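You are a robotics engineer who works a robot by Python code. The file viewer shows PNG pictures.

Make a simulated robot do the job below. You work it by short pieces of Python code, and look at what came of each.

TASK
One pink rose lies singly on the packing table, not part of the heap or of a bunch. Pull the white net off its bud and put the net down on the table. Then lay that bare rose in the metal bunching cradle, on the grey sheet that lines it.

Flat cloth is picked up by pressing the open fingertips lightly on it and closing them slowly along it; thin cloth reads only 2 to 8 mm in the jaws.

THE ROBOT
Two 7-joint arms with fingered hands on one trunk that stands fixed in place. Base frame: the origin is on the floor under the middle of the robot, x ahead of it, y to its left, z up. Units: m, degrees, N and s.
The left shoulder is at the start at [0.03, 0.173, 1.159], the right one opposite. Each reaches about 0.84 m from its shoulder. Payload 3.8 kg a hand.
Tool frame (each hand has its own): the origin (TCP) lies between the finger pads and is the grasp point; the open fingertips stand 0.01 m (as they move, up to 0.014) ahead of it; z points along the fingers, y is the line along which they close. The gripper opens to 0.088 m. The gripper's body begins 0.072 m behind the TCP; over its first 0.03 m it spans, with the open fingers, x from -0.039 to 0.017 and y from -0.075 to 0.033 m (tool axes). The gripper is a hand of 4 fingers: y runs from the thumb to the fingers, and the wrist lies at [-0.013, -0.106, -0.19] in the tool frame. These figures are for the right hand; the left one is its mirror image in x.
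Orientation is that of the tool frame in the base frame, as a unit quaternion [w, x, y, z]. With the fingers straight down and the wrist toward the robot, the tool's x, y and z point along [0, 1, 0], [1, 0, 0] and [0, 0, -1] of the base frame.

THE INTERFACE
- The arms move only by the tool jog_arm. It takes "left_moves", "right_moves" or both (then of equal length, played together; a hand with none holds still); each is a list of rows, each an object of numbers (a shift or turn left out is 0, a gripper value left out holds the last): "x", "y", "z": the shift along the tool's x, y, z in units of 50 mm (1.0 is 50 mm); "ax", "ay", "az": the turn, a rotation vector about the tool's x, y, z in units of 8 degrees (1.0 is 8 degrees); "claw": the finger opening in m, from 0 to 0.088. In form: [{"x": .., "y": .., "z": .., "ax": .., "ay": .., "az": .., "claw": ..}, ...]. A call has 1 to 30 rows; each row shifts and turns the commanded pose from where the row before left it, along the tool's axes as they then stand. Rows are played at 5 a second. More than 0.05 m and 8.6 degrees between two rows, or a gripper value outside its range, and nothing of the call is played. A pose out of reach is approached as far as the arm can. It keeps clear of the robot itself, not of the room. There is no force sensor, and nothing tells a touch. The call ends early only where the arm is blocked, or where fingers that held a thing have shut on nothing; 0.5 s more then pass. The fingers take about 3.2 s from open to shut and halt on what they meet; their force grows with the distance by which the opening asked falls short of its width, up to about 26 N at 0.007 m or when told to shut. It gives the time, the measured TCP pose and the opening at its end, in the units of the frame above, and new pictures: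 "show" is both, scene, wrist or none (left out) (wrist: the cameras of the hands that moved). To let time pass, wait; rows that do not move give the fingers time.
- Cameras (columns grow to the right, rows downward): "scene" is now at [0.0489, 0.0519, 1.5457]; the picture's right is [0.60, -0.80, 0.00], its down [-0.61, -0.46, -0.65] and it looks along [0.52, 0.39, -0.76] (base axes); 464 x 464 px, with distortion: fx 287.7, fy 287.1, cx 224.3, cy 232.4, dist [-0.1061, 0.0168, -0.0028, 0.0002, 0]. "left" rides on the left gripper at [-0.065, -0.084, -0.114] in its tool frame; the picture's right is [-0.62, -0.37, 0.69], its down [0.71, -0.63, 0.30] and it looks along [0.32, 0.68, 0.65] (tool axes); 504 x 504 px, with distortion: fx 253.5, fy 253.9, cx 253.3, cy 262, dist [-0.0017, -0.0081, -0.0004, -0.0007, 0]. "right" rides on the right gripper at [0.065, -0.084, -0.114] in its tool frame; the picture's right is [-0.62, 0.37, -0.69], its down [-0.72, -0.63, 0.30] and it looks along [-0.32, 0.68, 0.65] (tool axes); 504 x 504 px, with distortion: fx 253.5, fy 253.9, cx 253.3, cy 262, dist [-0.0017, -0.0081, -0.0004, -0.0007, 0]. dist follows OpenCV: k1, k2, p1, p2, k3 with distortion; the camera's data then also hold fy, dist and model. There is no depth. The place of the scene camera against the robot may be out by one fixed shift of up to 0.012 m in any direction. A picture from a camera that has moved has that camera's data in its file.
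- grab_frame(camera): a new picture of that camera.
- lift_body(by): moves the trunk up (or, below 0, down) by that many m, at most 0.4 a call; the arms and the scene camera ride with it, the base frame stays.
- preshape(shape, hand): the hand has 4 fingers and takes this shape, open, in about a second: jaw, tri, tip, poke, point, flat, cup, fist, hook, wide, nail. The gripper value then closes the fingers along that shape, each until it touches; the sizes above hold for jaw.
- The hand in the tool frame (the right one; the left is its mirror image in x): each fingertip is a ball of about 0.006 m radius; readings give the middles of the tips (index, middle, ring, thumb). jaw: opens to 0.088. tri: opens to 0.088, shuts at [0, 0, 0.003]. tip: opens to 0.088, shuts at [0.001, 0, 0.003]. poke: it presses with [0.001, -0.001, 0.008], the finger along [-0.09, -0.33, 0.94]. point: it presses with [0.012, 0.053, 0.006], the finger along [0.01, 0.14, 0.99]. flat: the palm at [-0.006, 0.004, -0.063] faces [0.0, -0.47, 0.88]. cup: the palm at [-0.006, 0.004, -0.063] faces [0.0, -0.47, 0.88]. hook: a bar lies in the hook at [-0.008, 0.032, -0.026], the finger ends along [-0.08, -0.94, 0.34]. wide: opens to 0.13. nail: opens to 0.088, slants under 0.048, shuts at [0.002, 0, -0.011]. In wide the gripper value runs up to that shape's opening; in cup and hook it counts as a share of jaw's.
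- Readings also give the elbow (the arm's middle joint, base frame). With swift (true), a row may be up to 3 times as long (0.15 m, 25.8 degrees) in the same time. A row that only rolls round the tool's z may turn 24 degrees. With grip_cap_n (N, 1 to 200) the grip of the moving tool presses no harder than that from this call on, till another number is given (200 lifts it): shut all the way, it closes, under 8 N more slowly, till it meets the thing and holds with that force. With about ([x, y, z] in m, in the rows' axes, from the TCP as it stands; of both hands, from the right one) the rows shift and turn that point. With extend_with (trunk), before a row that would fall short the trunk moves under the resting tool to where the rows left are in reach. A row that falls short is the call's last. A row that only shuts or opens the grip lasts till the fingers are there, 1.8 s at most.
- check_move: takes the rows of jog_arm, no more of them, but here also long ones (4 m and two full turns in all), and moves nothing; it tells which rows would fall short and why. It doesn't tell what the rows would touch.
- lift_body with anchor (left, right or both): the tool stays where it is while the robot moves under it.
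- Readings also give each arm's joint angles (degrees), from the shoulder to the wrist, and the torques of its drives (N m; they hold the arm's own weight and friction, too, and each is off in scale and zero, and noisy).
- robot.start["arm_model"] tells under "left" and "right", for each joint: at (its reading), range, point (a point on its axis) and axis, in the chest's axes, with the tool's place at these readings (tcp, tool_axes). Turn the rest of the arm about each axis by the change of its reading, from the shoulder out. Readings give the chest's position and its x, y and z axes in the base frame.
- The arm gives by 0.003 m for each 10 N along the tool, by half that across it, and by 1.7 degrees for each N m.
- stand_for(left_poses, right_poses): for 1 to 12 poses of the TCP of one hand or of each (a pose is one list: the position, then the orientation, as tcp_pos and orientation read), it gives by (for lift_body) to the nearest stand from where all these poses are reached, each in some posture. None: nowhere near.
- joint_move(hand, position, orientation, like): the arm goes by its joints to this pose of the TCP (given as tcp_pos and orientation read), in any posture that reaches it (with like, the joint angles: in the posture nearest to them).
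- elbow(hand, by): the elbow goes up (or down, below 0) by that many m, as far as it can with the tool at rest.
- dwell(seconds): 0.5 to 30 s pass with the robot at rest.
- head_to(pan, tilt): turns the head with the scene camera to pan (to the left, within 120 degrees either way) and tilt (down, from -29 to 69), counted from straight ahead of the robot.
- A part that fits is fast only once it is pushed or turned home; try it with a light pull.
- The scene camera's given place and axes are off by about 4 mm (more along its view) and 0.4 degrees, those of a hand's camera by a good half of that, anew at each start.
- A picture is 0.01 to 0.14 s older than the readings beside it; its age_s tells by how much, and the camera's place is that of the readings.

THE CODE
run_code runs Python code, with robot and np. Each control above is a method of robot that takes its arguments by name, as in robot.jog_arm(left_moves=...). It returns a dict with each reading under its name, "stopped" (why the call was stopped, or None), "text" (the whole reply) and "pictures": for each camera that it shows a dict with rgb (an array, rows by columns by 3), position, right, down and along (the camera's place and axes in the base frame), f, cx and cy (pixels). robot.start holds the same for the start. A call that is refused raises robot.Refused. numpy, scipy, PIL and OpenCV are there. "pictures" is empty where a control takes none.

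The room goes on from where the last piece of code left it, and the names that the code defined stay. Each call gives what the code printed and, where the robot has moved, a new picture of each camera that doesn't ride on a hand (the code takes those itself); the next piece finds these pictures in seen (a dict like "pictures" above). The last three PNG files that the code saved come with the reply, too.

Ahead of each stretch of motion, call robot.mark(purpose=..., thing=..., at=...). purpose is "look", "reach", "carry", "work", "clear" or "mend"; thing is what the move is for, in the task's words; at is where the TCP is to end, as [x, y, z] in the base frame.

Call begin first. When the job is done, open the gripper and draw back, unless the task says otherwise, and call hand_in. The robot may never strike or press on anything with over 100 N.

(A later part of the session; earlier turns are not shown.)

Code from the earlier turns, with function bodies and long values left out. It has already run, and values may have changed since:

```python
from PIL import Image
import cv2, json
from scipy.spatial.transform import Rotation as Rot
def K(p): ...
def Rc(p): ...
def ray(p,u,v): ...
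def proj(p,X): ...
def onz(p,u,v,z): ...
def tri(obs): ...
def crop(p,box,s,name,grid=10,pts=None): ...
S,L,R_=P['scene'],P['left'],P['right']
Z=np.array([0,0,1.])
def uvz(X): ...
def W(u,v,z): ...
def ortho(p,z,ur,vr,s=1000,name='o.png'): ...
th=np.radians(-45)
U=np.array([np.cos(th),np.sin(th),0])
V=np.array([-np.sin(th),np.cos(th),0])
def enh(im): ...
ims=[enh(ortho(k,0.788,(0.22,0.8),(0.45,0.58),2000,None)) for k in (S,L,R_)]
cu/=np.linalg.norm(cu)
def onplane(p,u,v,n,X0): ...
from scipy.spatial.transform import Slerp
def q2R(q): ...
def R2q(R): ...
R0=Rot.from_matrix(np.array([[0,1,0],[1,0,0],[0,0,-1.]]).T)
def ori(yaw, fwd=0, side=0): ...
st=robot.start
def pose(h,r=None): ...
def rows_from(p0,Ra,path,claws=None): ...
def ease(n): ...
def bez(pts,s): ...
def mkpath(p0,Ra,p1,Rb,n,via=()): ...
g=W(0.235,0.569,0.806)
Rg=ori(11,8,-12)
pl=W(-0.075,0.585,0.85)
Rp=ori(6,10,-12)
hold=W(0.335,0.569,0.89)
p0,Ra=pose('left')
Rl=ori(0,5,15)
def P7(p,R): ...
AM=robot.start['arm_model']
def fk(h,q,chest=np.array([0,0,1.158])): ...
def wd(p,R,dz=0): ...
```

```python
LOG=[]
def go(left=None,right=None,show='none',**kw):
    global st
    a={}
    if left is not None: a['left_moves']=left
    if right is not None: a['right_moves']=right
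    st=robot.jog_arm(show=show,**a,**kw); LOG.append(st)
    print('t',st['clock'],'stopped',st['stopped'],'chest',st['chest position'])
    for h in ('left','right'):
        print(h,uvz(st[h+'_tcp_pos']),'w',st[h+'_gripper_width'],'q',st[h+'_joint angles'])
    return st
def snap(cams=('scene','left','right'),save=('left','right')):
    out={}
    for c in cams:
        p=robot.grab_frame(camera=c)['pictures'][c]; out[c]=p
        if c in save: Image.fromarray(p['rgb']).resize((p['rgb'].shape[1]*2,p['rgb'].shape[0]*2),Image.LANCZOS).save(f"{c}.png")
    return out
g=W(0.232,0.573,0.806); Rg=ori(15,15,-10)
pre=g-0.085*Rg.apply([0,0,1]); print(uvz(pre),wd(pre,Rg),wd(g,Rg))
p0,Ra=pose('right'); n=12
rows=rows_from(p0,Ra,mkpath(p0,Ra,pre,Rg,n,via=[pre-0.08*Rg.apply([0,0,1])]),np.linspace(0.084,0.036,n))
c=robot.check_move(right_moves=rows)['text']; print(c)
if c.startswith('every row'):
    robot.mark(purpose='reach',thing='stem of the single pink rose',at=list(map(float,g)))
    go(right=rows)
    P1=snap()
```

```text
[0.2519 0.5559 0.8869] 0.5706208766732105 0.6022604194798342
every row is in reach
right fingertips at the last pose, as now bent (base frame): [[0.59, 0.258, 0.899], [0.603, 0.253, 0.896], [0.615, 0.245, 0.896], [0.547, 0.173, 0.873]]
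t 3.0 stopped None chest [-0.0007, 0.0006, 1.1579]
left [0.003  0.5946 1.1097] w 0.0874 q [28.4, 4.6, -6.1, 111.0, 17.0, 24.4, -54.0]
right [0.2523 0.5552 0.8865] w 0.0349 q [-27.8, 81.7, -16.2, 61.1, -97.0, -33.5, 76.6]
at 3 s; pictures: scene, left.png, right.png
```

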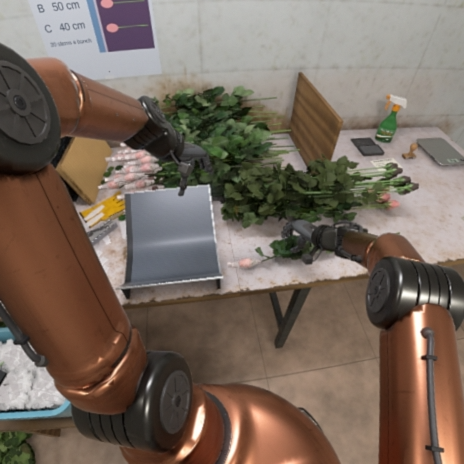

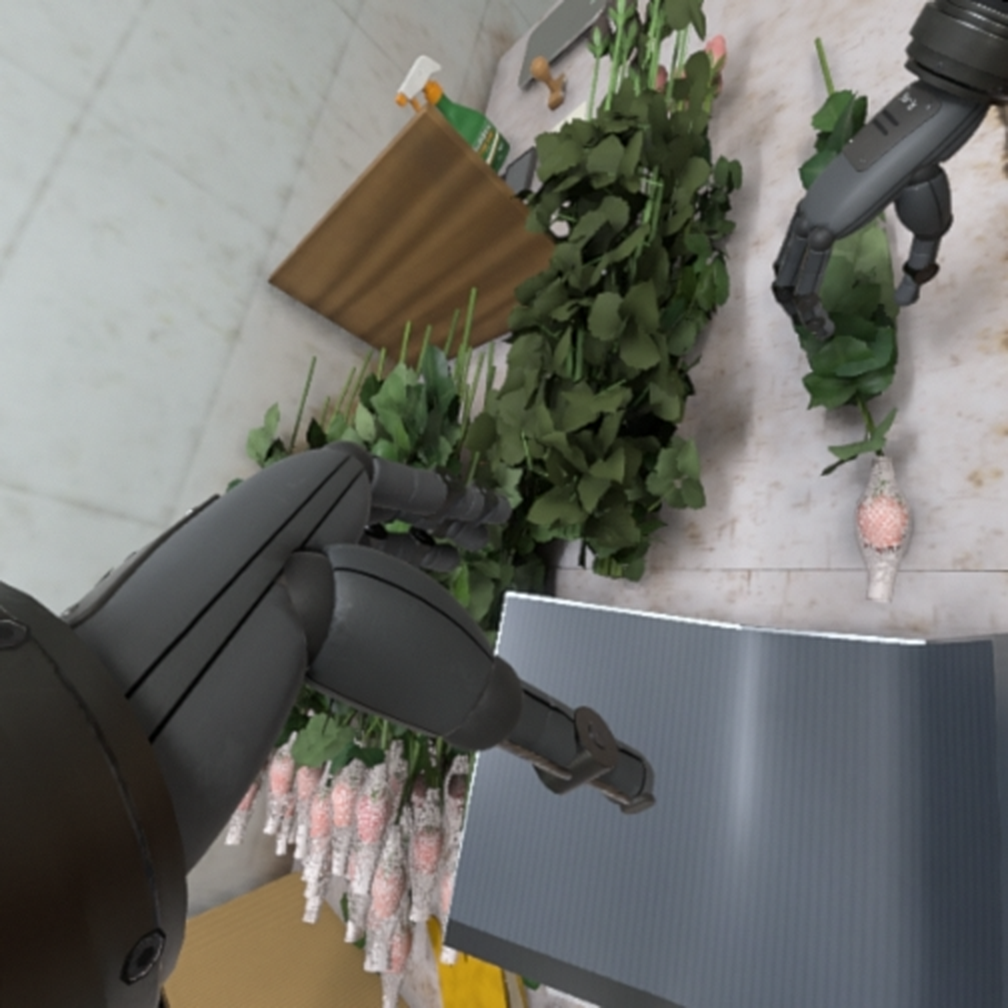

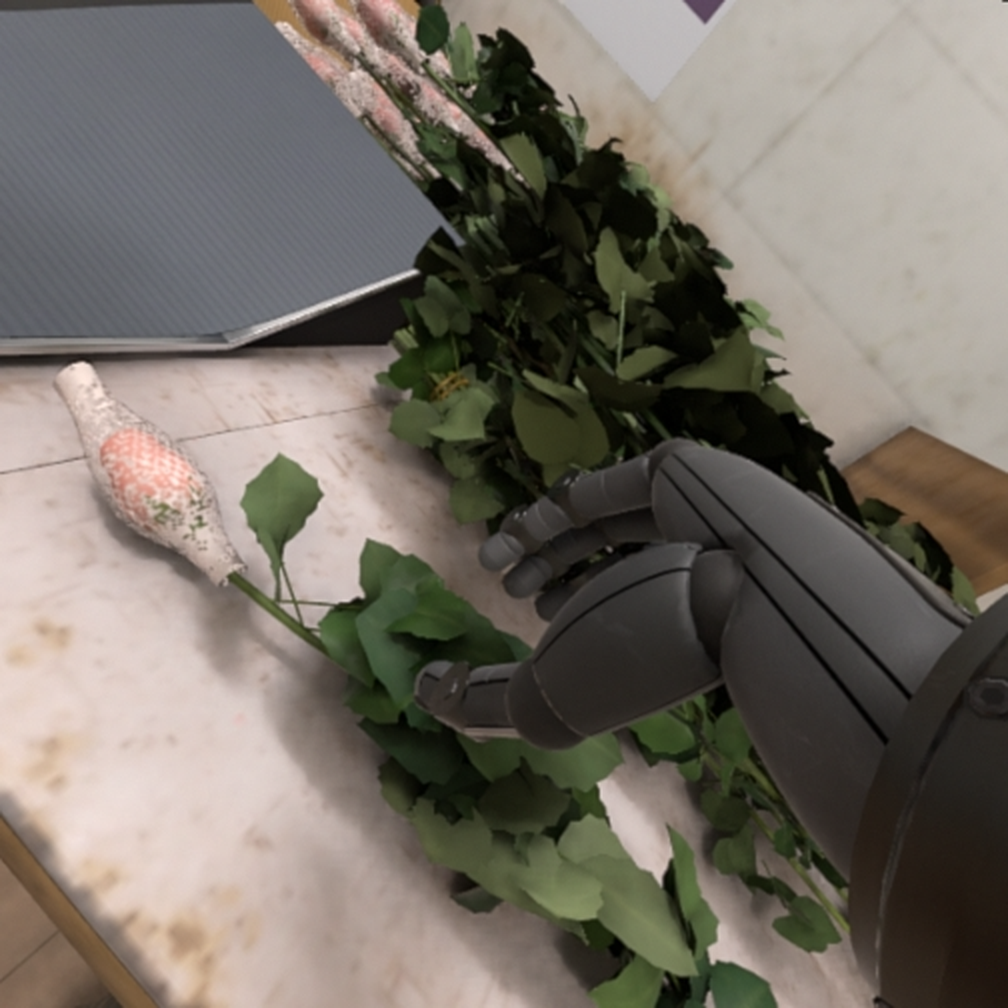

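```python
R1=P1['right']; L1=P1['left']; print(uvz(R1['position']))
crop(R1,(10,165,200,355),5,'a.png')
ims=[enh(ortho(k,0.783,(0.05,0.45),(0.46,0.60),2500,None)) for k in (L,R_,R1)]
Image.fromarray(np.vstack(ims)).save('b.png')
def T(obs): X,e=tri(obs); return uvz(X),e
print('tail',T([(R1,36.5,186),(L,439.5,299.5)]))
print('bud',T([(R1,73,237),(L,440.7,260.5)]))
print('nb',T([(R1,115.5,287),(L,440,228)]))
# stem line: intersect right rays with the plane of the stem in the left picture
o,d1=ray(L,428,197);_,d2=ray(L,436,216); nrm=np.cross(d1,d2)
for px in [(118,289.5),(140,306),(160,322.5)]: print(uvz(onplane(R1,*px,nrm,o)))
print('stain',T([(R1,27,318),(L,488,238.5)]))
crop(L1,(380,90,490,240),7,'c.png',pts=proj(L1,pose('right')[0]+pose('right')[1].apply(st['right_fingertips'])))
print(st['right_fingertips'])
```

```text
[0.2411 0.4332 0.9838]
tail (array([0.0732, 0.5615, 0.7995]), [0.0004, 0.0004])
bud (array([0.1289, 0.558 , 0.8013]), [0.0011, 0.0011])
nb (array([0.1807, 0.5591, 0.7999]), [0.0007, 0.0007])
[0.183  0.559  0.7995]
[0.2036 0.565  0.799 ]
[0.224  0.571  0.7968]
stain (array([0.1665, 0.5082, 0.7771]), [0.0005, 0.0005])
[[0.0047, 0.0235, 0.0033], [-0.0093, 0.024, 0.004], [-0.0232, 0.0256, -0.0003], [0.0002, -0.024, 0.0028]]
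at 3 s; pictures: a.png, b.png, c.png
```

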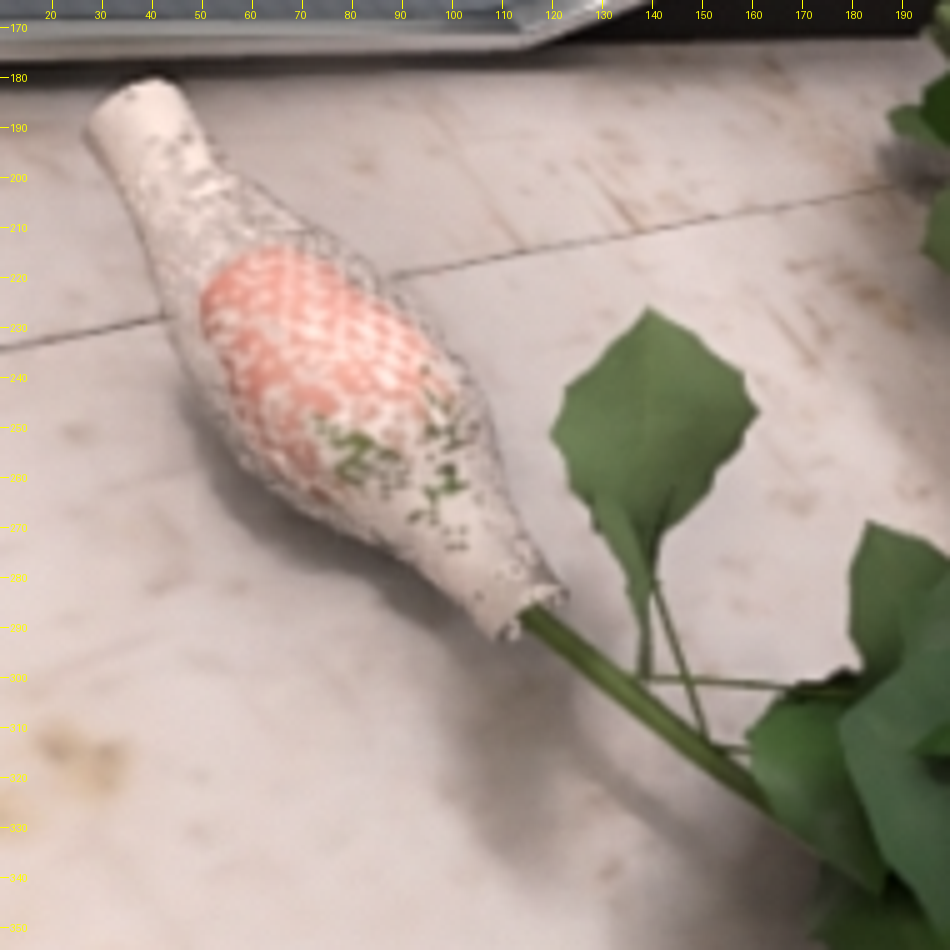

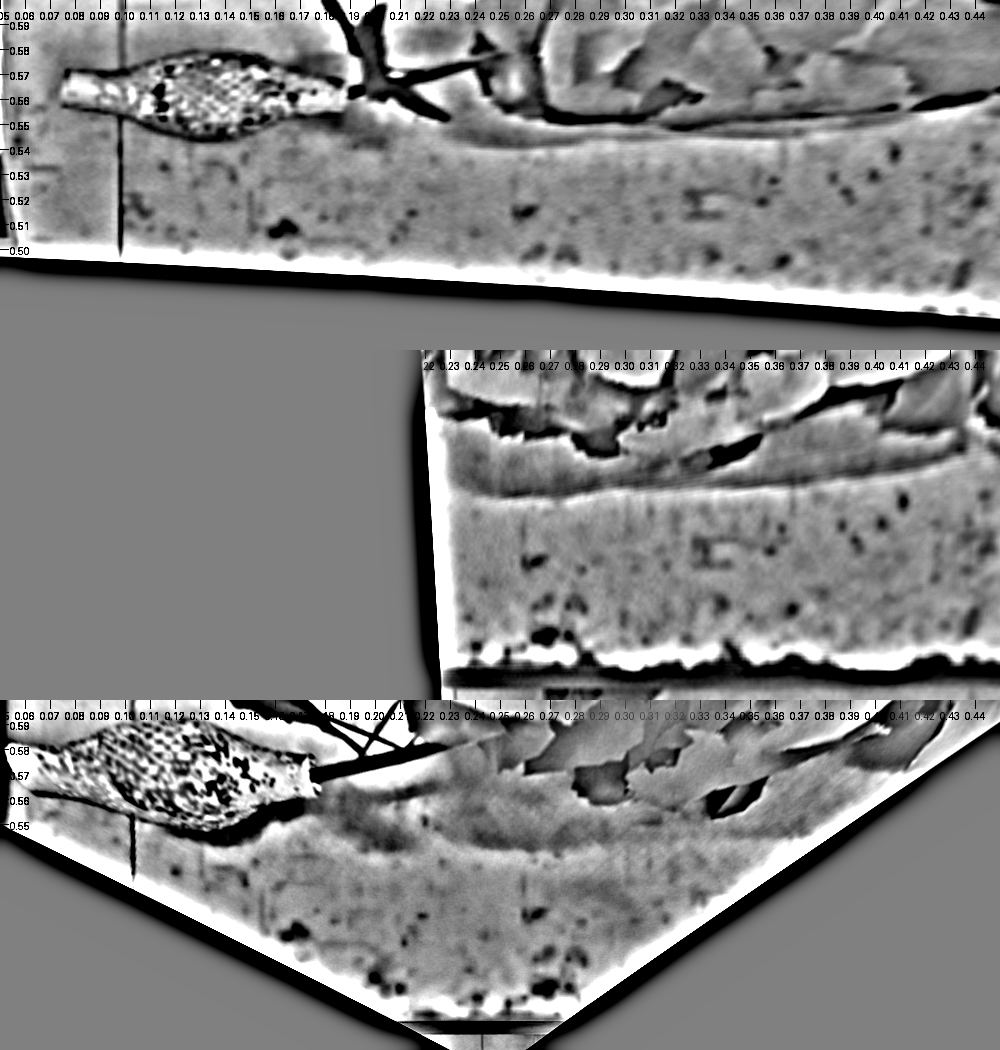

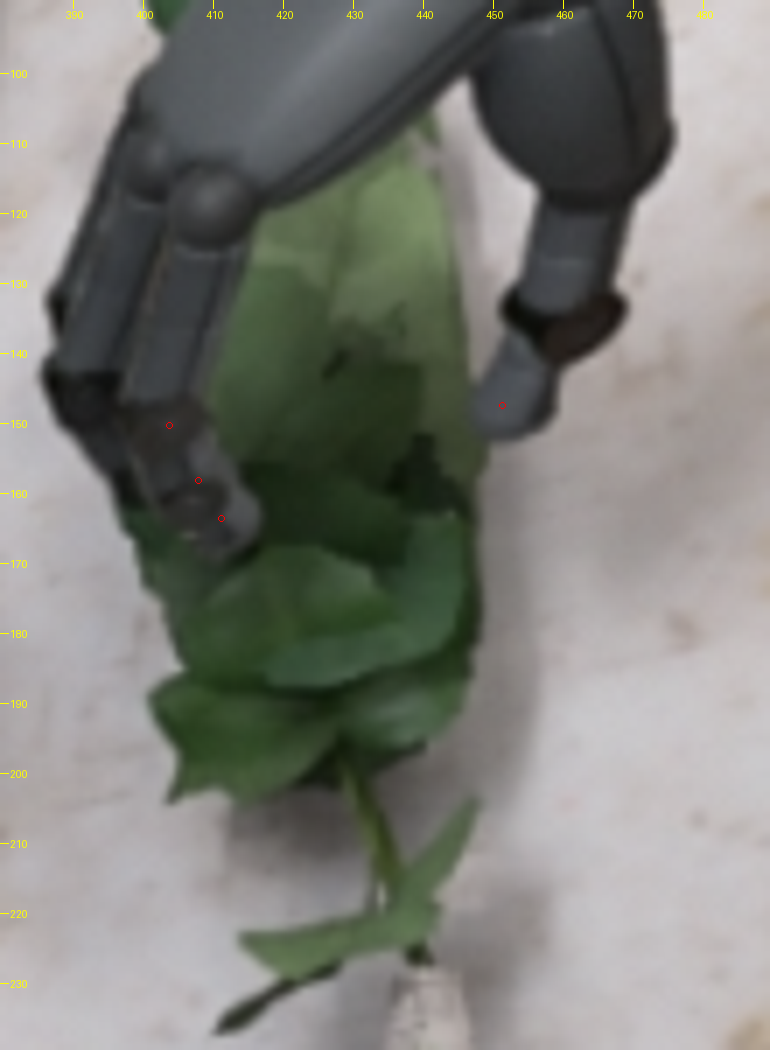

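```python
from scipy.optimize import least_squares
def ortho_raw(p,z,ur,vr,s):
    us=np.arange(ur[0],ur[1],1/s); vs=np.arange(vr[1],vr[0],-1/s)
    uu,vv=np.meshgrid(us,vs); X=uu[...,None]*U+vv[...,None]*V+z*Z
    q=proj(p,X.reshape(-1,3)).reshape(uu.shape+(2,)).astype(np.float32)
    g=cv2.remap(p['rgb'][...,2].astype(np.float32),q[...,0],q[...,1],cv2.INTER_CUBIC,borderMode=cv2.BORDER_REPLICATE)
    return cv2.GaussianBlur(g,(0,0),2.5)-cv2.GaussianBlur(g,(0,0),12)
def match(pa,pb,u,v,h=0.013,m=0.012,s=2500,z=0.78):
    A=ortho_raw(pa,z,(u-h-m,u+h+m),(v-h-m,v+h+m),s); B=ortho_raw(pb,z,(u-h-m,u+h+m),(v-h-m,v+h+m),s)
    k=int(m*s); r=cv2.matchTemplate(B,A[k:-k,k:-k],cv2.TM_CCOEFF_NORMED); _,mx,_,loc=cv2.minMaxLoc(r)
    return mx,(loc[0]-k)/s,-(loc[1]-k)/s
cams={'L':(L,'left'),'R0':(R_,'right'),'R1':(R1,'right'),'S':(S,'scene')}
tracks=[]
for ref,pts in (('R1',[(0.165,0.508),(0.21,0.513),(0.263,0.514),(0.27,0.495),(0.335,0.518),(0.205,0.492),(0.135,0.528),(0.34,0.5),(0.105,0.69),(0.1,0.66),(0.125,0.695)]),('R0',[(0.41,0.535),(0.44,0.52),(0.485,0.5),(0.565,0.545),(0.53,0.54),(0.37,0.497),(0.59,0.51),(0.435,0.495)])):
    for u,v in pts:
        tr={ref:proj(cams[ref][0],W(u,v,0.78))[0]}
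        for k,(p,_) in cams.items():
            if k==ref: continue
            px=proj(p,W(u,v,0.78))[0]
            if not(6<px[0]<p['rgb'].shape[1]-6 and 6<px[1]<p['rgb'].shape[0]-6): continue
            mx,du,dv=match(cams[ref][0],p,u,v)
            if mx>0.7 and max(abs(du),abs(dv))<0.0112: tr[k]=proj(p,W(u+du,v+dv,0.78))[0]; print(ref,u,v,k,round(mx,2),du,dv)
        if len(tr)>1: tracks.append(((u,v),tr))
def adj(p,c):
    q=dict(p); M=Rc(p); q['position']=p['position']+M@c[:3]; M=M@Rot.from_rotvec(c[3:]).as_matrix()
    q['right'],q['down'],q['along']=M.T; return q
tipsW=pose('right')[0]+pose('right')[1].apply(st['right_fingertips'])
crop(R1,(190,230,310,380),7,'a.png',pts=proj(R1,tipsW))
def res(x):
    C={'left':x[0:6],'right':x[6:12],'scene':x[12:18]}; z=x[18]; r=[]
    for n,sg in (('left',(0.0018,0.18)),('right',(0.0018,0.18)),('scene',(0.007,0.35))):
        r+=list(C[n][:3]/sg[0])+list(np.degrees(C[n][3:])/sg[1])
    A={k:adj(p,C[n]) for k,(p,n) in cams.items()}
    for i,(_,tr) in enumerate(tracks):
        X=W(x[19+2*i],x[20+2*i],z)
        for k,px in tr.items(): r+=list((proj(A[k],X)[0]-px)/0.35)
    r+=list((proj(A['L'],tipsW[3])[0]-[452,146.5])/1.0)+list((proj(A['L'],tipsW[0])[0]-[411,163.5])/1.0)
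    return np.array(r)
x0=np.r_[np.zeros(18),0.78,np.array([t[0] for t in tracks]).ravel()]
sol=least_squares(res,x0,loss='soft_l1',x_scale=0.002); x=sol.x
CAL={'left':x[0:6],'right':x[6:12],'scene':x[12:18]}; print(CAL,'ztable',x[18],np.sqrt(np.linalg.inv(sol.jac.T@sol.jac)[18,18]),np.sqrt(np.mean(sol.fun**2)))
La,Ra1=adj(L,CAL['left']),adj(R1,CAL['right'])
o,d1=ray(La,428,197);_,d2=ray(La,436,216); nrm=np.cross(d1,d2)
for px in [(118,289.5),(140,306),(160,322.5)]: print(uvz(onplane(Ra1,*px,nrm,o)))
print('tail',T([(Ra1,36.5,186),(La,439.5,299.5)]));print('nb',T([(Ra1,115.5,287),(La,440,228)]))
```

```text
R1 0.165 0.508 L 0.99 -0.0024 0.0004
R1 0.165 0.508 S 0.9 0.002 0.0068
R1 0.21 0.513 L 0.96 -0.002 0.0004
R1 0.21 0.513 S 0.83 0.0036 0.008
R1 0.263 0.514 L 0.97 -0.0024 -0.0004
R1 0.263 0.514 R0 0.97 -0.0004 0.0008
R1 0.263 0.514 S 0.87 0.0028 0.0064
R1 0.27 0.495 L 0.92 -0.0024 0.0
R1 0.27 0.495 R0 0.99 -0.0004 0.0008
R1 0.27 0.495 S 0.94 0.0032 0.0064
R1 0.205 0.492 S 0.91 0.002 0.0072
R1 0.135 0.528 L 0.82 -0.002 0.0004
R1 0.105 0.69 L 0.94 -0.0008 0.0008
R1 0.105 0.69 S 0.8 0.0028 0.0076
R1 0.1 0.66 L 0.96 -0.0008 0.0012
R1 0.1 0.66 S 0.8 0.002 0.0088
R1 0.125 0.695 L 0.97 -0.0004 0.0012
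R1 0.125 0.695 S 0.82 0.0032 0.0096
R0 0.41 0.535 L 0.96 -0.002 -0.0016
R0 0.41 0.535 S 0.84 0.0052 0.0044
R0 0.44 0.52 L 0.98 -0.002 -0.002
R0 0.44 0.52 S 0.92 0.0048 0.0048
R0 0.485 0.5 L 0.99 -0.002 -0.002
R0 0.565 0.545 L 0.97 -0.0016 -0.0024
R0 0.565 0.545 S 0.84 0.0068 0.0048
R0 0.53 0.54 L 0.95 -0.002 -0.0028
R0 0.37 0.497 L 0.88 -0.002 -0.0016
R0 0.37 0.497 S 0.93 0.0044 0.0052
R0 0.59 0.51 L 0.96 -0.0016 -0.0028
R0 0.59 0.51 S 0.87 0.0068 0.0052
R0 0.435 0.495 L 0.99 -0.002 -0.002
R0 0.435 0.495 S 0.97 0.0056 0.0056
{'left': array([ 0.    , -0.0003,  0.0005, -0.0025,  0.0003, -0.0024]), 'right': array([-0.0012,  0.0004,  0.0008, -0.003 ,  0.0014,  0.0003]), 'scene': array([ 0.0003,  0.006 ,  0.0002, -0.0016, -0.0024, -0.0005])} ztable 0.7766022286035241 0.001743881638311611 0.3392401293469922
[0.1831 0.5593 0.7975]
[0.2036 0.5654 0.7969]
[0.2241 0.5715 0.7946]
tail (array([0.0736, 0.5617, 0.7981]), [0.0004, 0.0004])
nb (array([0.1811, 0.5593, 0.7986]), [0.001, 0.001])
at 3 s; pictures: a.png
```

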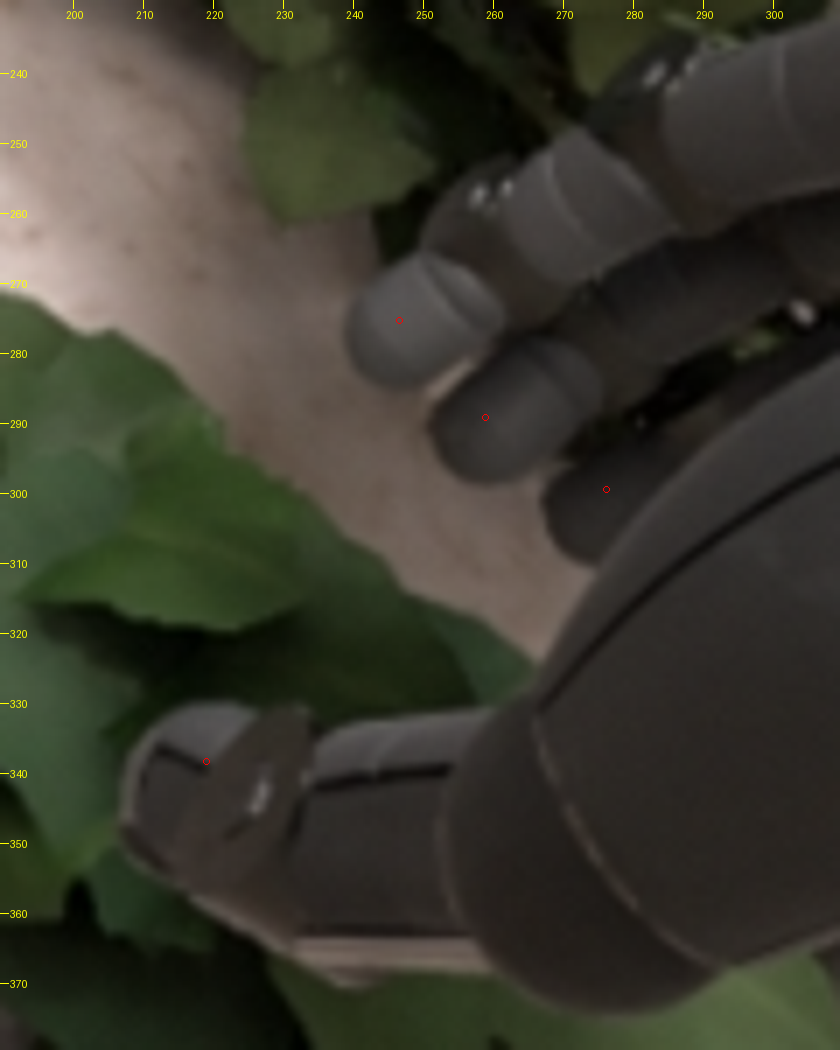

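```python
zt=0.777
def snap(cams=('scene','left','right'),save=('left','right')):
    out={}
    for c in cams:
        p=robot.grab_frame(camera=c)['pictures'][c]; out[c]=adj(p,CAL[c])
        if c in save: Image.fromarray(p['rgb']).resize((p['rgb'].shape[1]*2,p['rgb'].shape[0]*2),Image.LANCZOS).save(f"{c}.png")
    return out
Rg=ori(15,15,-8); sp=W(0.224,0.5715,0.7950)
g=sp-0.0015*Rg.apply([0,0,1]); print(uvz(Rg.apply([-1,0,0])),wd(g,Rg))
p0,Ra=pose('right'); n=6
rows=rows_from(p0,Ra,mkpath(p0,Ra,g,Rg,n),[0.028]+[None]*5)
c=robot.check_move(right_moves=rows)['text']; print(c)
if c.startswith('every row'):
    robot.mark(purpose='reach',thing='stem of the single pink rose',at=list(map(float,g)))
    go(right=rows)
    P2=snap(save=('right',))
    tp,Rt=pose('right'); tipsW=tp+Rt.apply(st['right_fingertips'])
    print(uvz(g),Rt.inv().apply(sp-tp),st['right_fingertips'])
    crop(P2['right'],(150,230,310,390),6,'a.png',pts=proj(P2['right'],np.vstack([tipsW,sp])))
    crop(P2['left'],(380,140,490,310),6,'b.png',pts=proj(P2['left'],np.vstack([tipsW,sp])))
```

```text
[ 0.9472  0.2911 -0.1344] 0.5977762236384857
every row is in reach
right fingertips at the last pose, as now bent (base frame): [[0.57, 0.269, 0.801], [0.582, 0.263, 0.798], [0.595, 0.256, 0.801], [0.551, 0.226, 0.788]]
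t 5.3 stopped stopped in row 6 (right hand): the arm was blocked; the commanded pose is now the measured one chest [-0.001, 0.0005, 1.1578]
left [0.0027 0.594  1.1098] w 0.0874 q [28.4, 4.6, -6.1, 111.0, 17.0, 24.4, -54.0]
right [0.2385 0.5819 0.8562] w 0.026 q [-26.6, 88.8, -12.6, 53.6, -90.7, -29.2, 69.0]
[0.2243 0.5712 0.7964] [ 0.0093 -0.0257  0.0576] [[0.0043, 0.0189, 0.0031], [-0.0083, 0.0199, 0.0042], [-0.0234, 0.0205, -0.0003], [0.0004, -0.0198, 0.0024]]
at 5 s; pictures: scene, right.png, a.png, b.png
```

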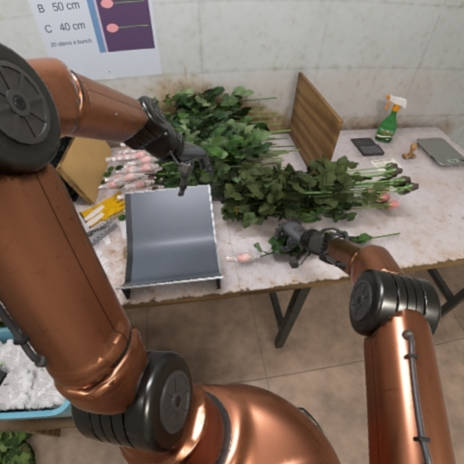

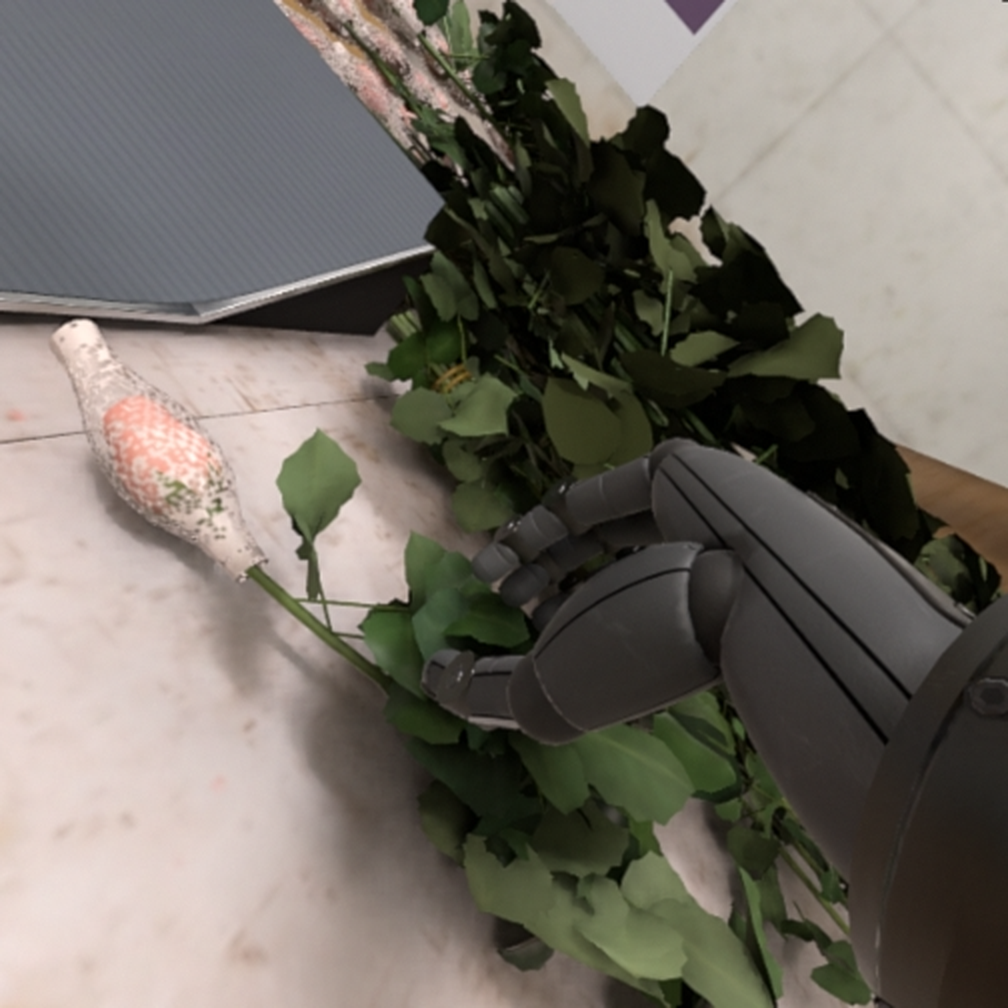

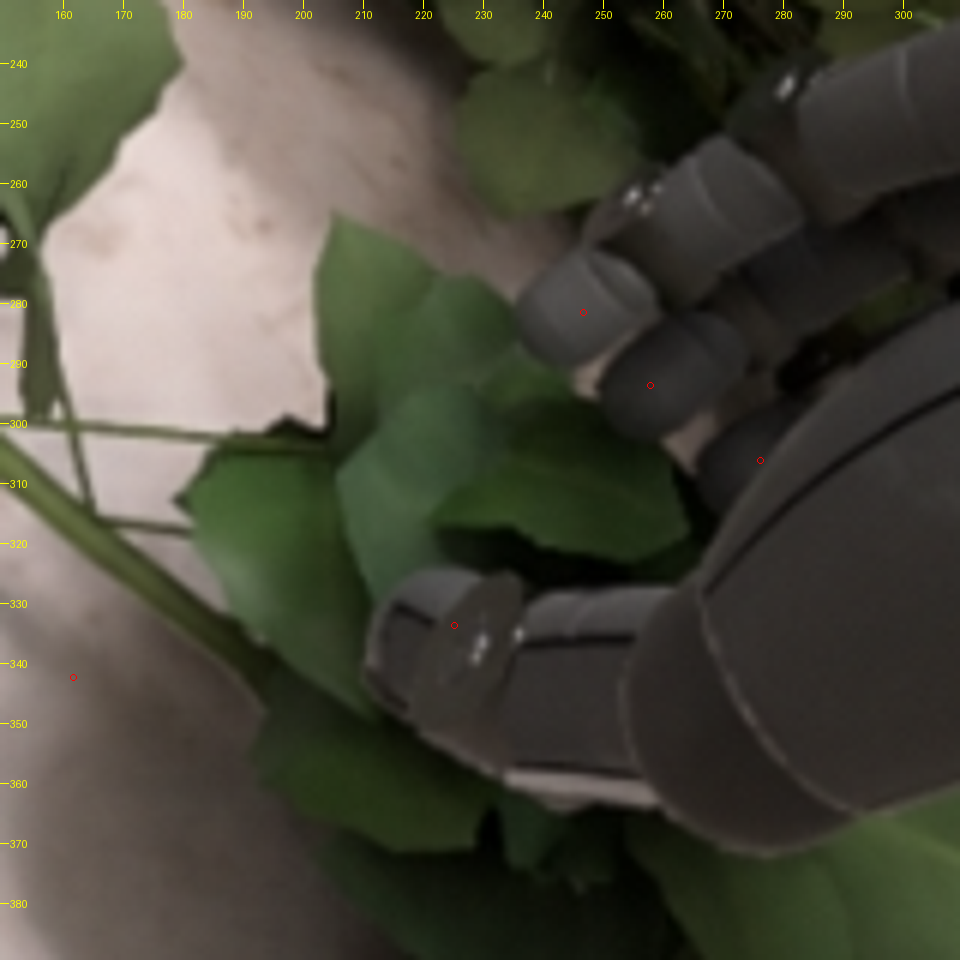

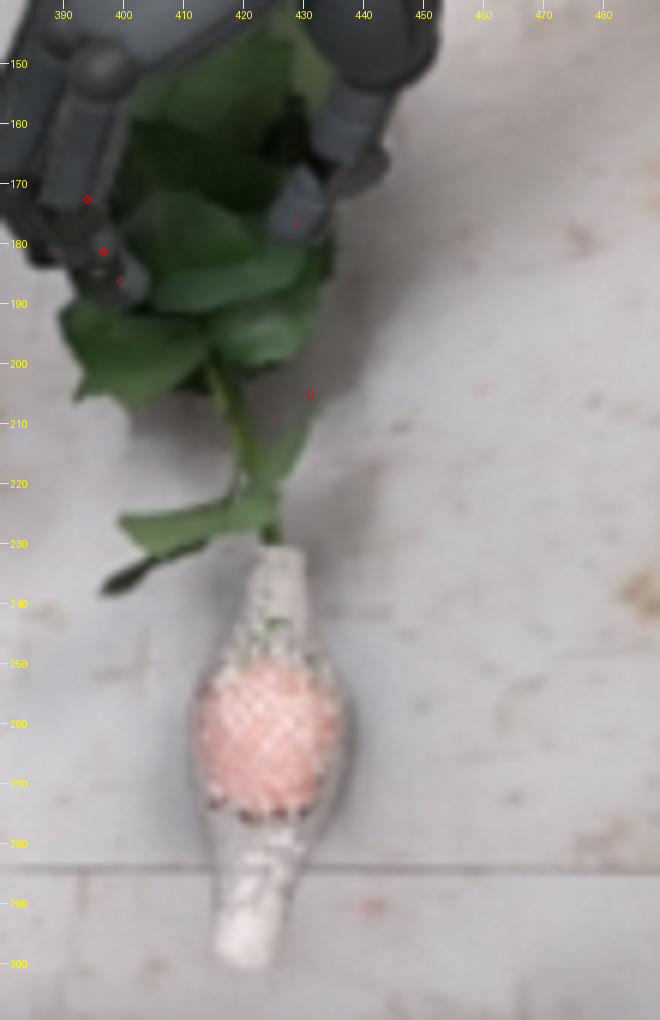

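```python
print(st['text'])
print(LOG[0]['right_joint torques'])
tp,Rt=pose('right'); print('rot err tool',np.degrees((Rg.inv()*Rt).as_rotvec()))
for r in LOG:
    p,R,pts=fk('right',r['right_joint angles']); print(uvz(p),[uvz(x) for x in pts])
print(rows)
print(c)
Image.fromarray(P2['left']['rgb']).resize((1008,1008),Image.LANCZOS).save('a.png')
crop(P2['scene'],(210,190,464,340),4,'b.png',grid=20)
```

```text
clock: 5.3
left_tcp_pos: [0.4219, 0.4181, 1.1098]
left_orientation: [0.0, 0.707, 0.707, 0.0]
left_gripper_width: 0.0874
left_shape: jaw
left_fingertips: [[-0.0049, 0.0492, 0.002], [0.0092, 0.0501, 0.0034], [0.0232, 0.051, -0.0001], [-0.0001, -0.05, 0.0011]]
left_joint angles: [28.4, 4.6, -6.1, 111.0, 17.0, 24.4, -54.0]
left_joint torques: [-2.25, -9.76, 1.66, -5.39, 0.08, -0.18, 0.1]
left_elbow: [0.0818, 0.3113, 1.4455]
right_tcp_pos: [0.5801, 0.2428, 0.8562]
right_orientation: [-0.019, 0.249, 0.953, 0.173]
right_gripper_width: 0.026
right_shape: jaw
right_fingertips: [[0.0043, 0.0189, 0.0031], [-0.0083, 0.0199, 0.0042], [-0.0234, 0.0205, -0.0003], [0.0004, -0.0198, 0.0024]]
right_joint angles: [-26.6, 88.8, -12.6, 53.6, -90.7, -29.2, 69.0]
right_joint torques: [-3.42, -9.61, -0.98, -1.65, -0.21, 0.06, 0.13]
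right_elbow: [0.3213, -0.0324, 1.1807]
right joints allow a turn about the tool's z of: [100.0, -20.0]
trunk travel left (down, up): [-0.166, 0.424]
chest position: [-0.001, 0.0005, 1.1578]
chest axes: [[1.0, 0.0001, 0.0], [-0.0001, 1.0, 0.0], [0.0, 0.0, 1.0]]
head pan, tilt: [37.0, 49.7]
stopped in row 6 (right hand): the arm was blocked; the commanded pose is now the measured one
[-4.01, -11.91, -0.1, -4.28, 0.29, -0.35, 0.14]
rot err tool [-3.7018 -0.729  -0.0115]
[0.2528 0.5541 0.8868] [array([ 0.1054, -0.0633,  1.0097]), array([ 0.1437, -0.1018,  1.1582]), array([ 0.1774, -0.0156,  1.1867]), array([0.2582, 0.1956, 1.2191]), array([0.2895, 0.2833, 1.1786]), array([0.3358, 0.4215, 1.0382]), array([0.3121, 0.4719, 0.9958])]
[0.2392 0.5815 0.8582] [array([ 0.1054, -0.0633,  1.0097]), array([ 0.1437, -0.1018,  1.1582]), array([ 0.1766, -0.0123,  1.175 ]), array([0.2522, 0.2032, 1.1793]), array([0.2794, 0.2927, 1.1396]), array([0.3152, 0.4355, 1.0009]), array([0.2937, 0.4896, 0.9619])]
[{'x': 0.013390125373093937, 'y': -0.0024231438986455395, 'z': 0.19442540900421737, 'ax': -0.0013985378615980252, 'ay': -0.024486058501687027, 'az': 0.0041866495971403924, 'claw': 0.028}, {'x': 0.024456798741069288, 'y': -0.004296982003997832, 'z': 0.3382729984840272, 'ax': -0.0024338533780481147, 'ay': -0.042612701333199623, 'az': 0.007285960247846114}, {'x': 0.032964123825481514, 'y': -0.005527713363066274, 'z': 0.4211602630667144, 'ax': -0.003031593070168089, 'ay': -0.053078123451477145, 'az': 0.009075348086331553}, {'x': 0.03607729911872372, 'y': -0.00574967597431499, 'z': 0.42090203845493157, 'ax': -0.0030315930701677912, 'ay': -0.053078123451477645, 'az': 0.009075348086332312}, {'x': 0.03146144922774215, 'y': -0.0047972838835540635, 'z': 0.33768681324891947, 'ax': -0.002433853378048487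, 'ay': -0.042612701333199506, 'az': 0.007285960247844895}, {'x': 0.019229679603313964, 'y': -0.0028415086270385417, 'z': 0.19392924483273352, 'ax': -0.0013985378615976023, 'ay': -0.02448605850168702, 'az': 0.004186649597140814}]
every row is in reach
right fingertips at the last pose, as now bent (base frame): [[0.57, 0.269, 0.801], [0.582, 0.263, 0.798], [0.595, 0.256, 0.801], [0.551, 0.226, 0.788]]
at 5 s; pictures: a.png, b.png
```

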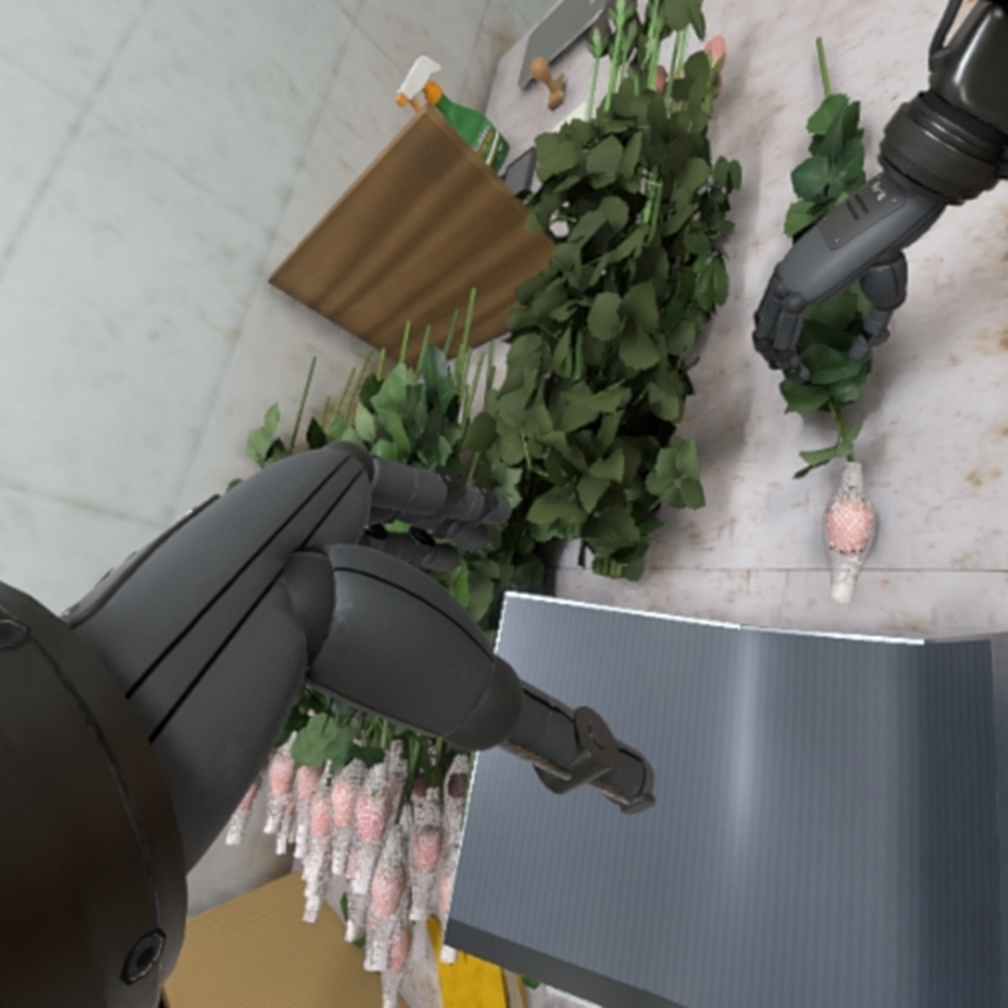

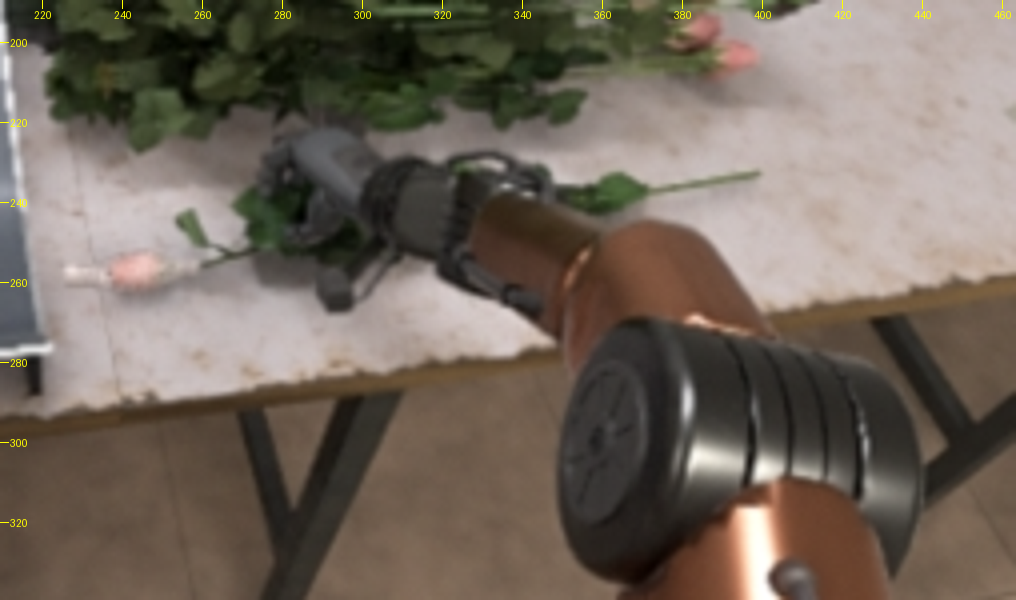

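```python
def jac(h,q,X):
    m=AM[h]; R=Rot.identity(); t=np.zeros(3); J=[]
    for i in range(7):
        pt=np.array(m['point'][i]); o=R.apply(pt)+t+[0,0,1.158]; ax=R.apply(m['axis'][i]); J.append(np.cross(ax,X-o))
        Ri=Rot.from_rotvec(np.array(m['axis'][i])*np.radians(q[i]-m['at'][i])); t=R.apply(pt-Ri.apply(pt))+t; R=R*Ri
    return np.array(J)
ts=[robot.grab_frame(camera='scene') for _ in range(3)]
print(ts[0].keys())
print([t.get('right_joint torques') for t in ts])
def gravA(h,q):
    p,R,pts=fk(h,q); sx=1 if h=='right' else -1
    cs=[((pts[1]+pts[3])/2*0.4+0.6*pts[3],3),((pts[3]+pts[5])/2*0.8+0.2*pts[5],5),(p+R.apply([-0.005*sx,-0.055,-0.125]),7)]
    A=np.zeros((7,3))
    for k,(cpt,nj) in enumerate(cs): A[:nj,k]=(jac(h,q,cpt)@[0,0,9.81])[:nj]
    return A
data=[('left',robot.start),('right',robot.start),('right',LOG[0]),('left',LOG[0]),('left',LOG[1])]
A=np.vstack([gravA(h,r[h+'_joint angles']) for h,r in data]); b=np.hstack([r[h+'_joint torques'] for h,r in data])
w=np.tile([1,1,1,1,4,4,4],len(data)); ms=np.linalg.lstsq(A*w[:,None],b*w,rcond=None)[0]; print(ms); print((b-A@ms).reshape(-1,7))
q=st['right_joint angles']; dtau=np.array(st['right_joint torques'])-gravA('right',q)@ms; print('now',dtau)
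J=jac('right',q,tp); print('per N up',-J@Z,'per N +V',-J@V)
w7=np.array([1,1,1,1,4,4,4.]);F=np.linalg.lstsq(-J*w7[:,None],dtau*w7,rcond=None)[0]; print(uvz(F),dtau+J@F)
print([uvz(t) for t in tipsW])
crop(R1,(110,215,340,445),4,'a.png'); crop(L,(385,110,465,245),7,'b.png'); crop(R_,(0,140,130,250),8,'c.png')
```

```text
dict_keys(['stopped', 'text', 'taken', 'pictures'])
[None, None, None]
[-0.7449  2.4439  0.6595]
[[ 0.0598 -1.0356 -0.4113 -0.2681 -0.1401  0.0018  0.0703]
 [ 0.444   1.4393 -0.5475  0.7563 -0.0564  0.0042  0.0905]
 [ 0.0161  0.5502 -0.6619  0.9672  0.0356 -0.1374  0.1037]
 [-0.1002 -1.0957 -0.4813 -0.3881 -0.1201 -0.0383  0.0603]
 [-0.0302 -1.6257 -0.3713  0.0219 -0.1601 -0.0183  0.0703]]
now [ 0.5851  3.0455 -1.8278  3.6453 -0.4619  0.3062  0.0911]
per N up [ 0.1887  0.6488 -0.1447  0.3514 -0.08    0.0895 -0.0144] per N +V [ 0.1622  0.2459 -0.1191  0.305  -0.0782 -0.0148  0.0016]
[0.0628 4.4295 3.4897] [-0.7562 -0.3263 -0.8203  1.0589  0.1632  0.0719  0.1326]
[array([0.2293, 0.5988, 0.8599]), array([0.2408, 0.6037, 0.8576]), array([0.2559, 0.6073, 0.8602]), array([0.2423, 0.5643, 0.8477])]
at 5 s; pictures: a.png, b.png, c.png
```

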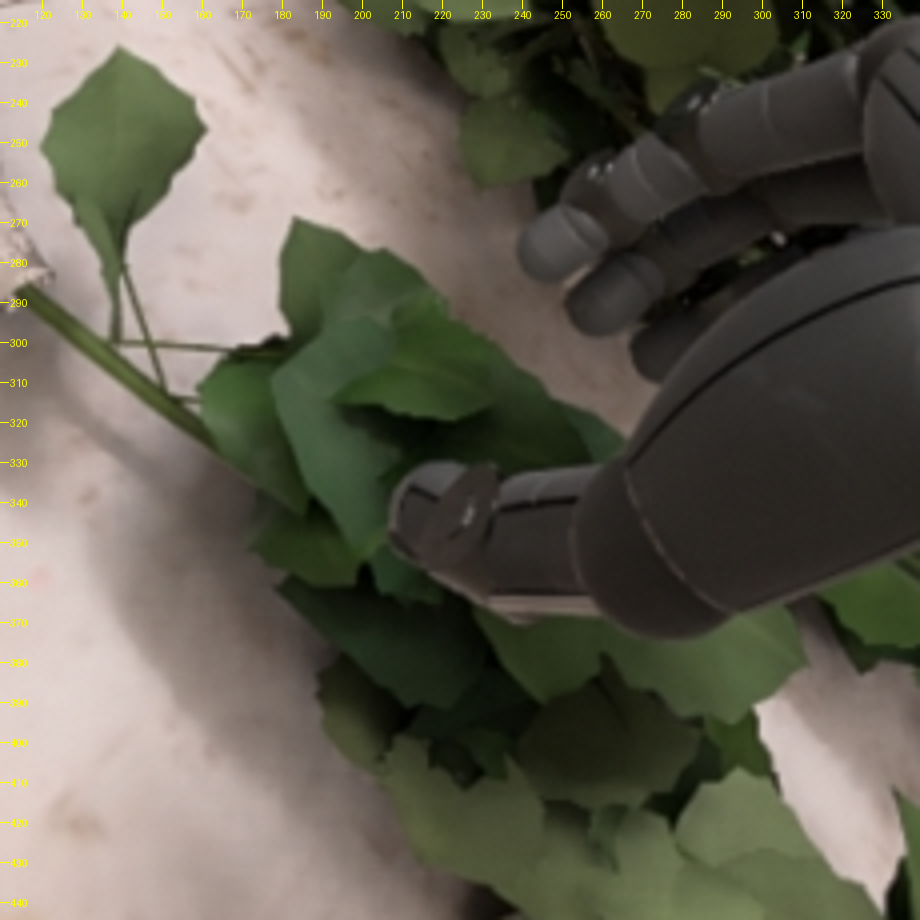

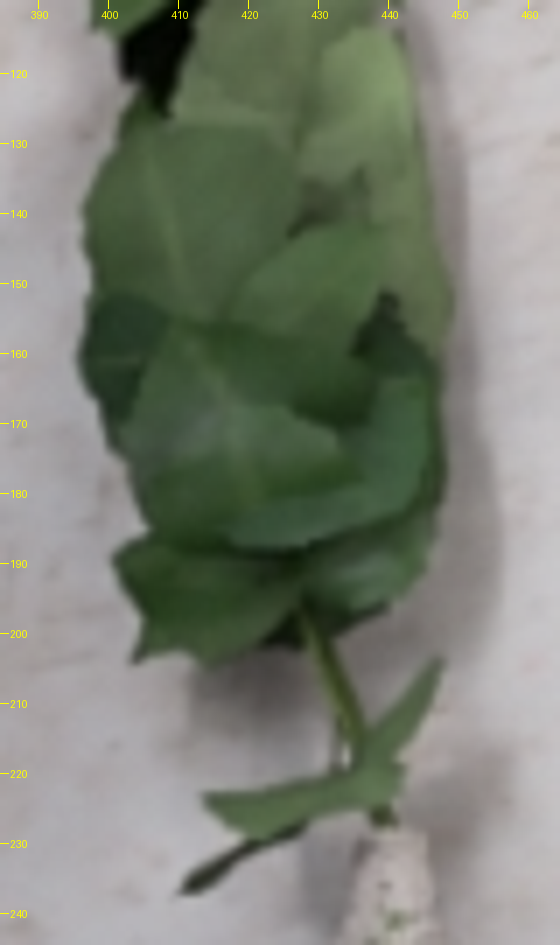

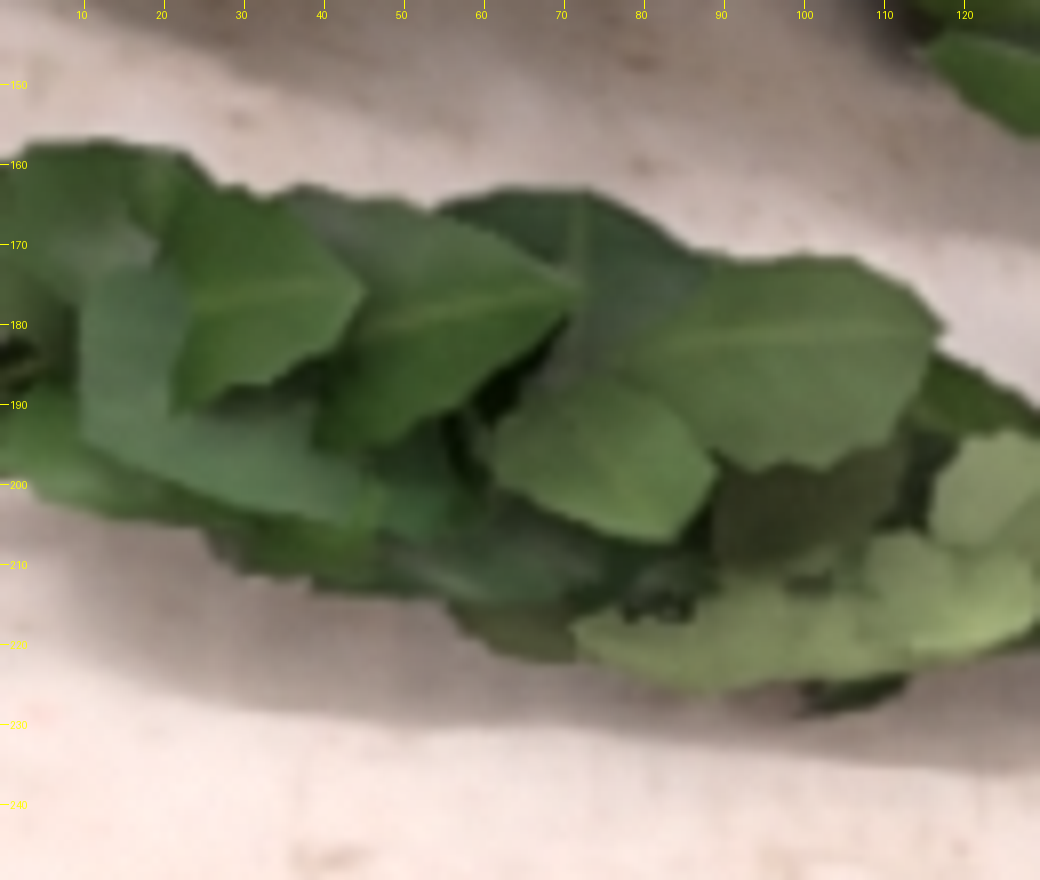

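```python
Ra0=adj(R_,CAL['right'])
print('top leaf corner',T([(Ra1,193,312),(La,437,179),(Ra0,21,191)]))
print('top leaf tip',T([(Ra1,234,314),(Ra0,45,176)]))
print('blue leaf corner',T([(Ra1,178,307),(La,441,183),(Ra0,10,194)]))
print('front low leaf',T([(Ra1,158.5,311),(La,433,197)]))
print('far leaf',T([(Ra1,183,268.5),(La,403.5,204)]))
print('2nd leaf tip',T([(La,412,155),(Ra0,72,175)]))
print('big leaf tip',T([(La,404,126),(Ra0,117,180)]))
for a in [(139,226),(161,246),(119.5,251),(138,300)]:
    for b in [(413,223),(442,219),(447.5,203.5),(410,237),(422,229.5)]:
        X,e=T([(Ra1,*a),(La,*b)])
        if e[0]<0.003: print(a,b,X,e)
R2,L2=P2['right'],P2['left']
o,d1=ray(L2,414.3,199);_,d2=ray(L2,421.5,218); nrm=np.cross(d1,d2)
for px in [(128,287.5),(150,304.5),(170,321.5),(190,338.5)]: print(uvz(onplane(R2,*px,nrm,o)))
print('tail',T([(R2,36.5,166),(L2,420,300)]));print('nb',T([(R2,126,285.5),(L2,425,230.5)]))
print('top leaf corner now',T([(R2,221,316),(L2,424.5,181)]))
crop(R2,(10,145,230,365),4,'a.png'); crop(L2,(375,150,455,245),9,'b.png')
```

```text
top leaf corner (array([0.2366, 0.5557, 0.848 ]), [0.0013, 0.0014, 0.0012])
top leaf tip (array([0.2569, 0.5741, 0.8603]), [0.0004, 0.0004])
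blue leaf corner (array([0.228 , 0.5503, 0.8471]), [0.0008, 0.0003, 0.001])
front low leaf (array([0.2207, 0.5619, 0.8203]), [0.0038, 0.0038])
far leaf (array([0.2061, 0.5949, 0.8383]), [0.0059, 0.0059])
2nd leaf tip (array([0.2838, 0.5861, 0.8556]), [0.0015, 0.0015])
big leaf tip (array([0.337 , 0.5948, 0.8613]), [0.0007, 0.0007])
(139, 226) (447.5, 203.5) [0.1785 0.54   0.8771] [0.001, 0.001]
(139, 226) (410, 237) [0.1548 0.588  0.8347] [0.0029, 0.0029]
(139, 226) (422, 229.5) [0.1609 0.5727 0.8466] [0.0002, 0.0002]
(161, 246) (413, 223) [0.1778 0.5865 0.837 ] [0.0002, 0.0002]
(119.5, 251) (442, 219) [0.1737 0.5494 0.8423] [0.0014, 0.0014]
(138, 300) (447.5, 203.5) [0.2052 0.5464 0.8264] [0.0001, 0.0001]
(138, 300) (422, 229.5) [0.1937 0.5876 0.7721] [0.002, 0.002]
[0.1804 0.5775 0.7975]
[0.1984 0.5827 0.797 ]
[0.2166 0.5881 0.7952]
[0.236  0.5939 0.7931]
tail (array([0.0714, 0.5847, 0.7976]), [0.0002, 0.0002])
nb (array([0.1793, 0.578 , 0.7984]), [0.0013, 0.0013])
top leaf corner now (array([0.2339, 0.5687, 0.8503]), [0.0006, 0.0006])
at 5 s; pictures: a.png, b.png
```

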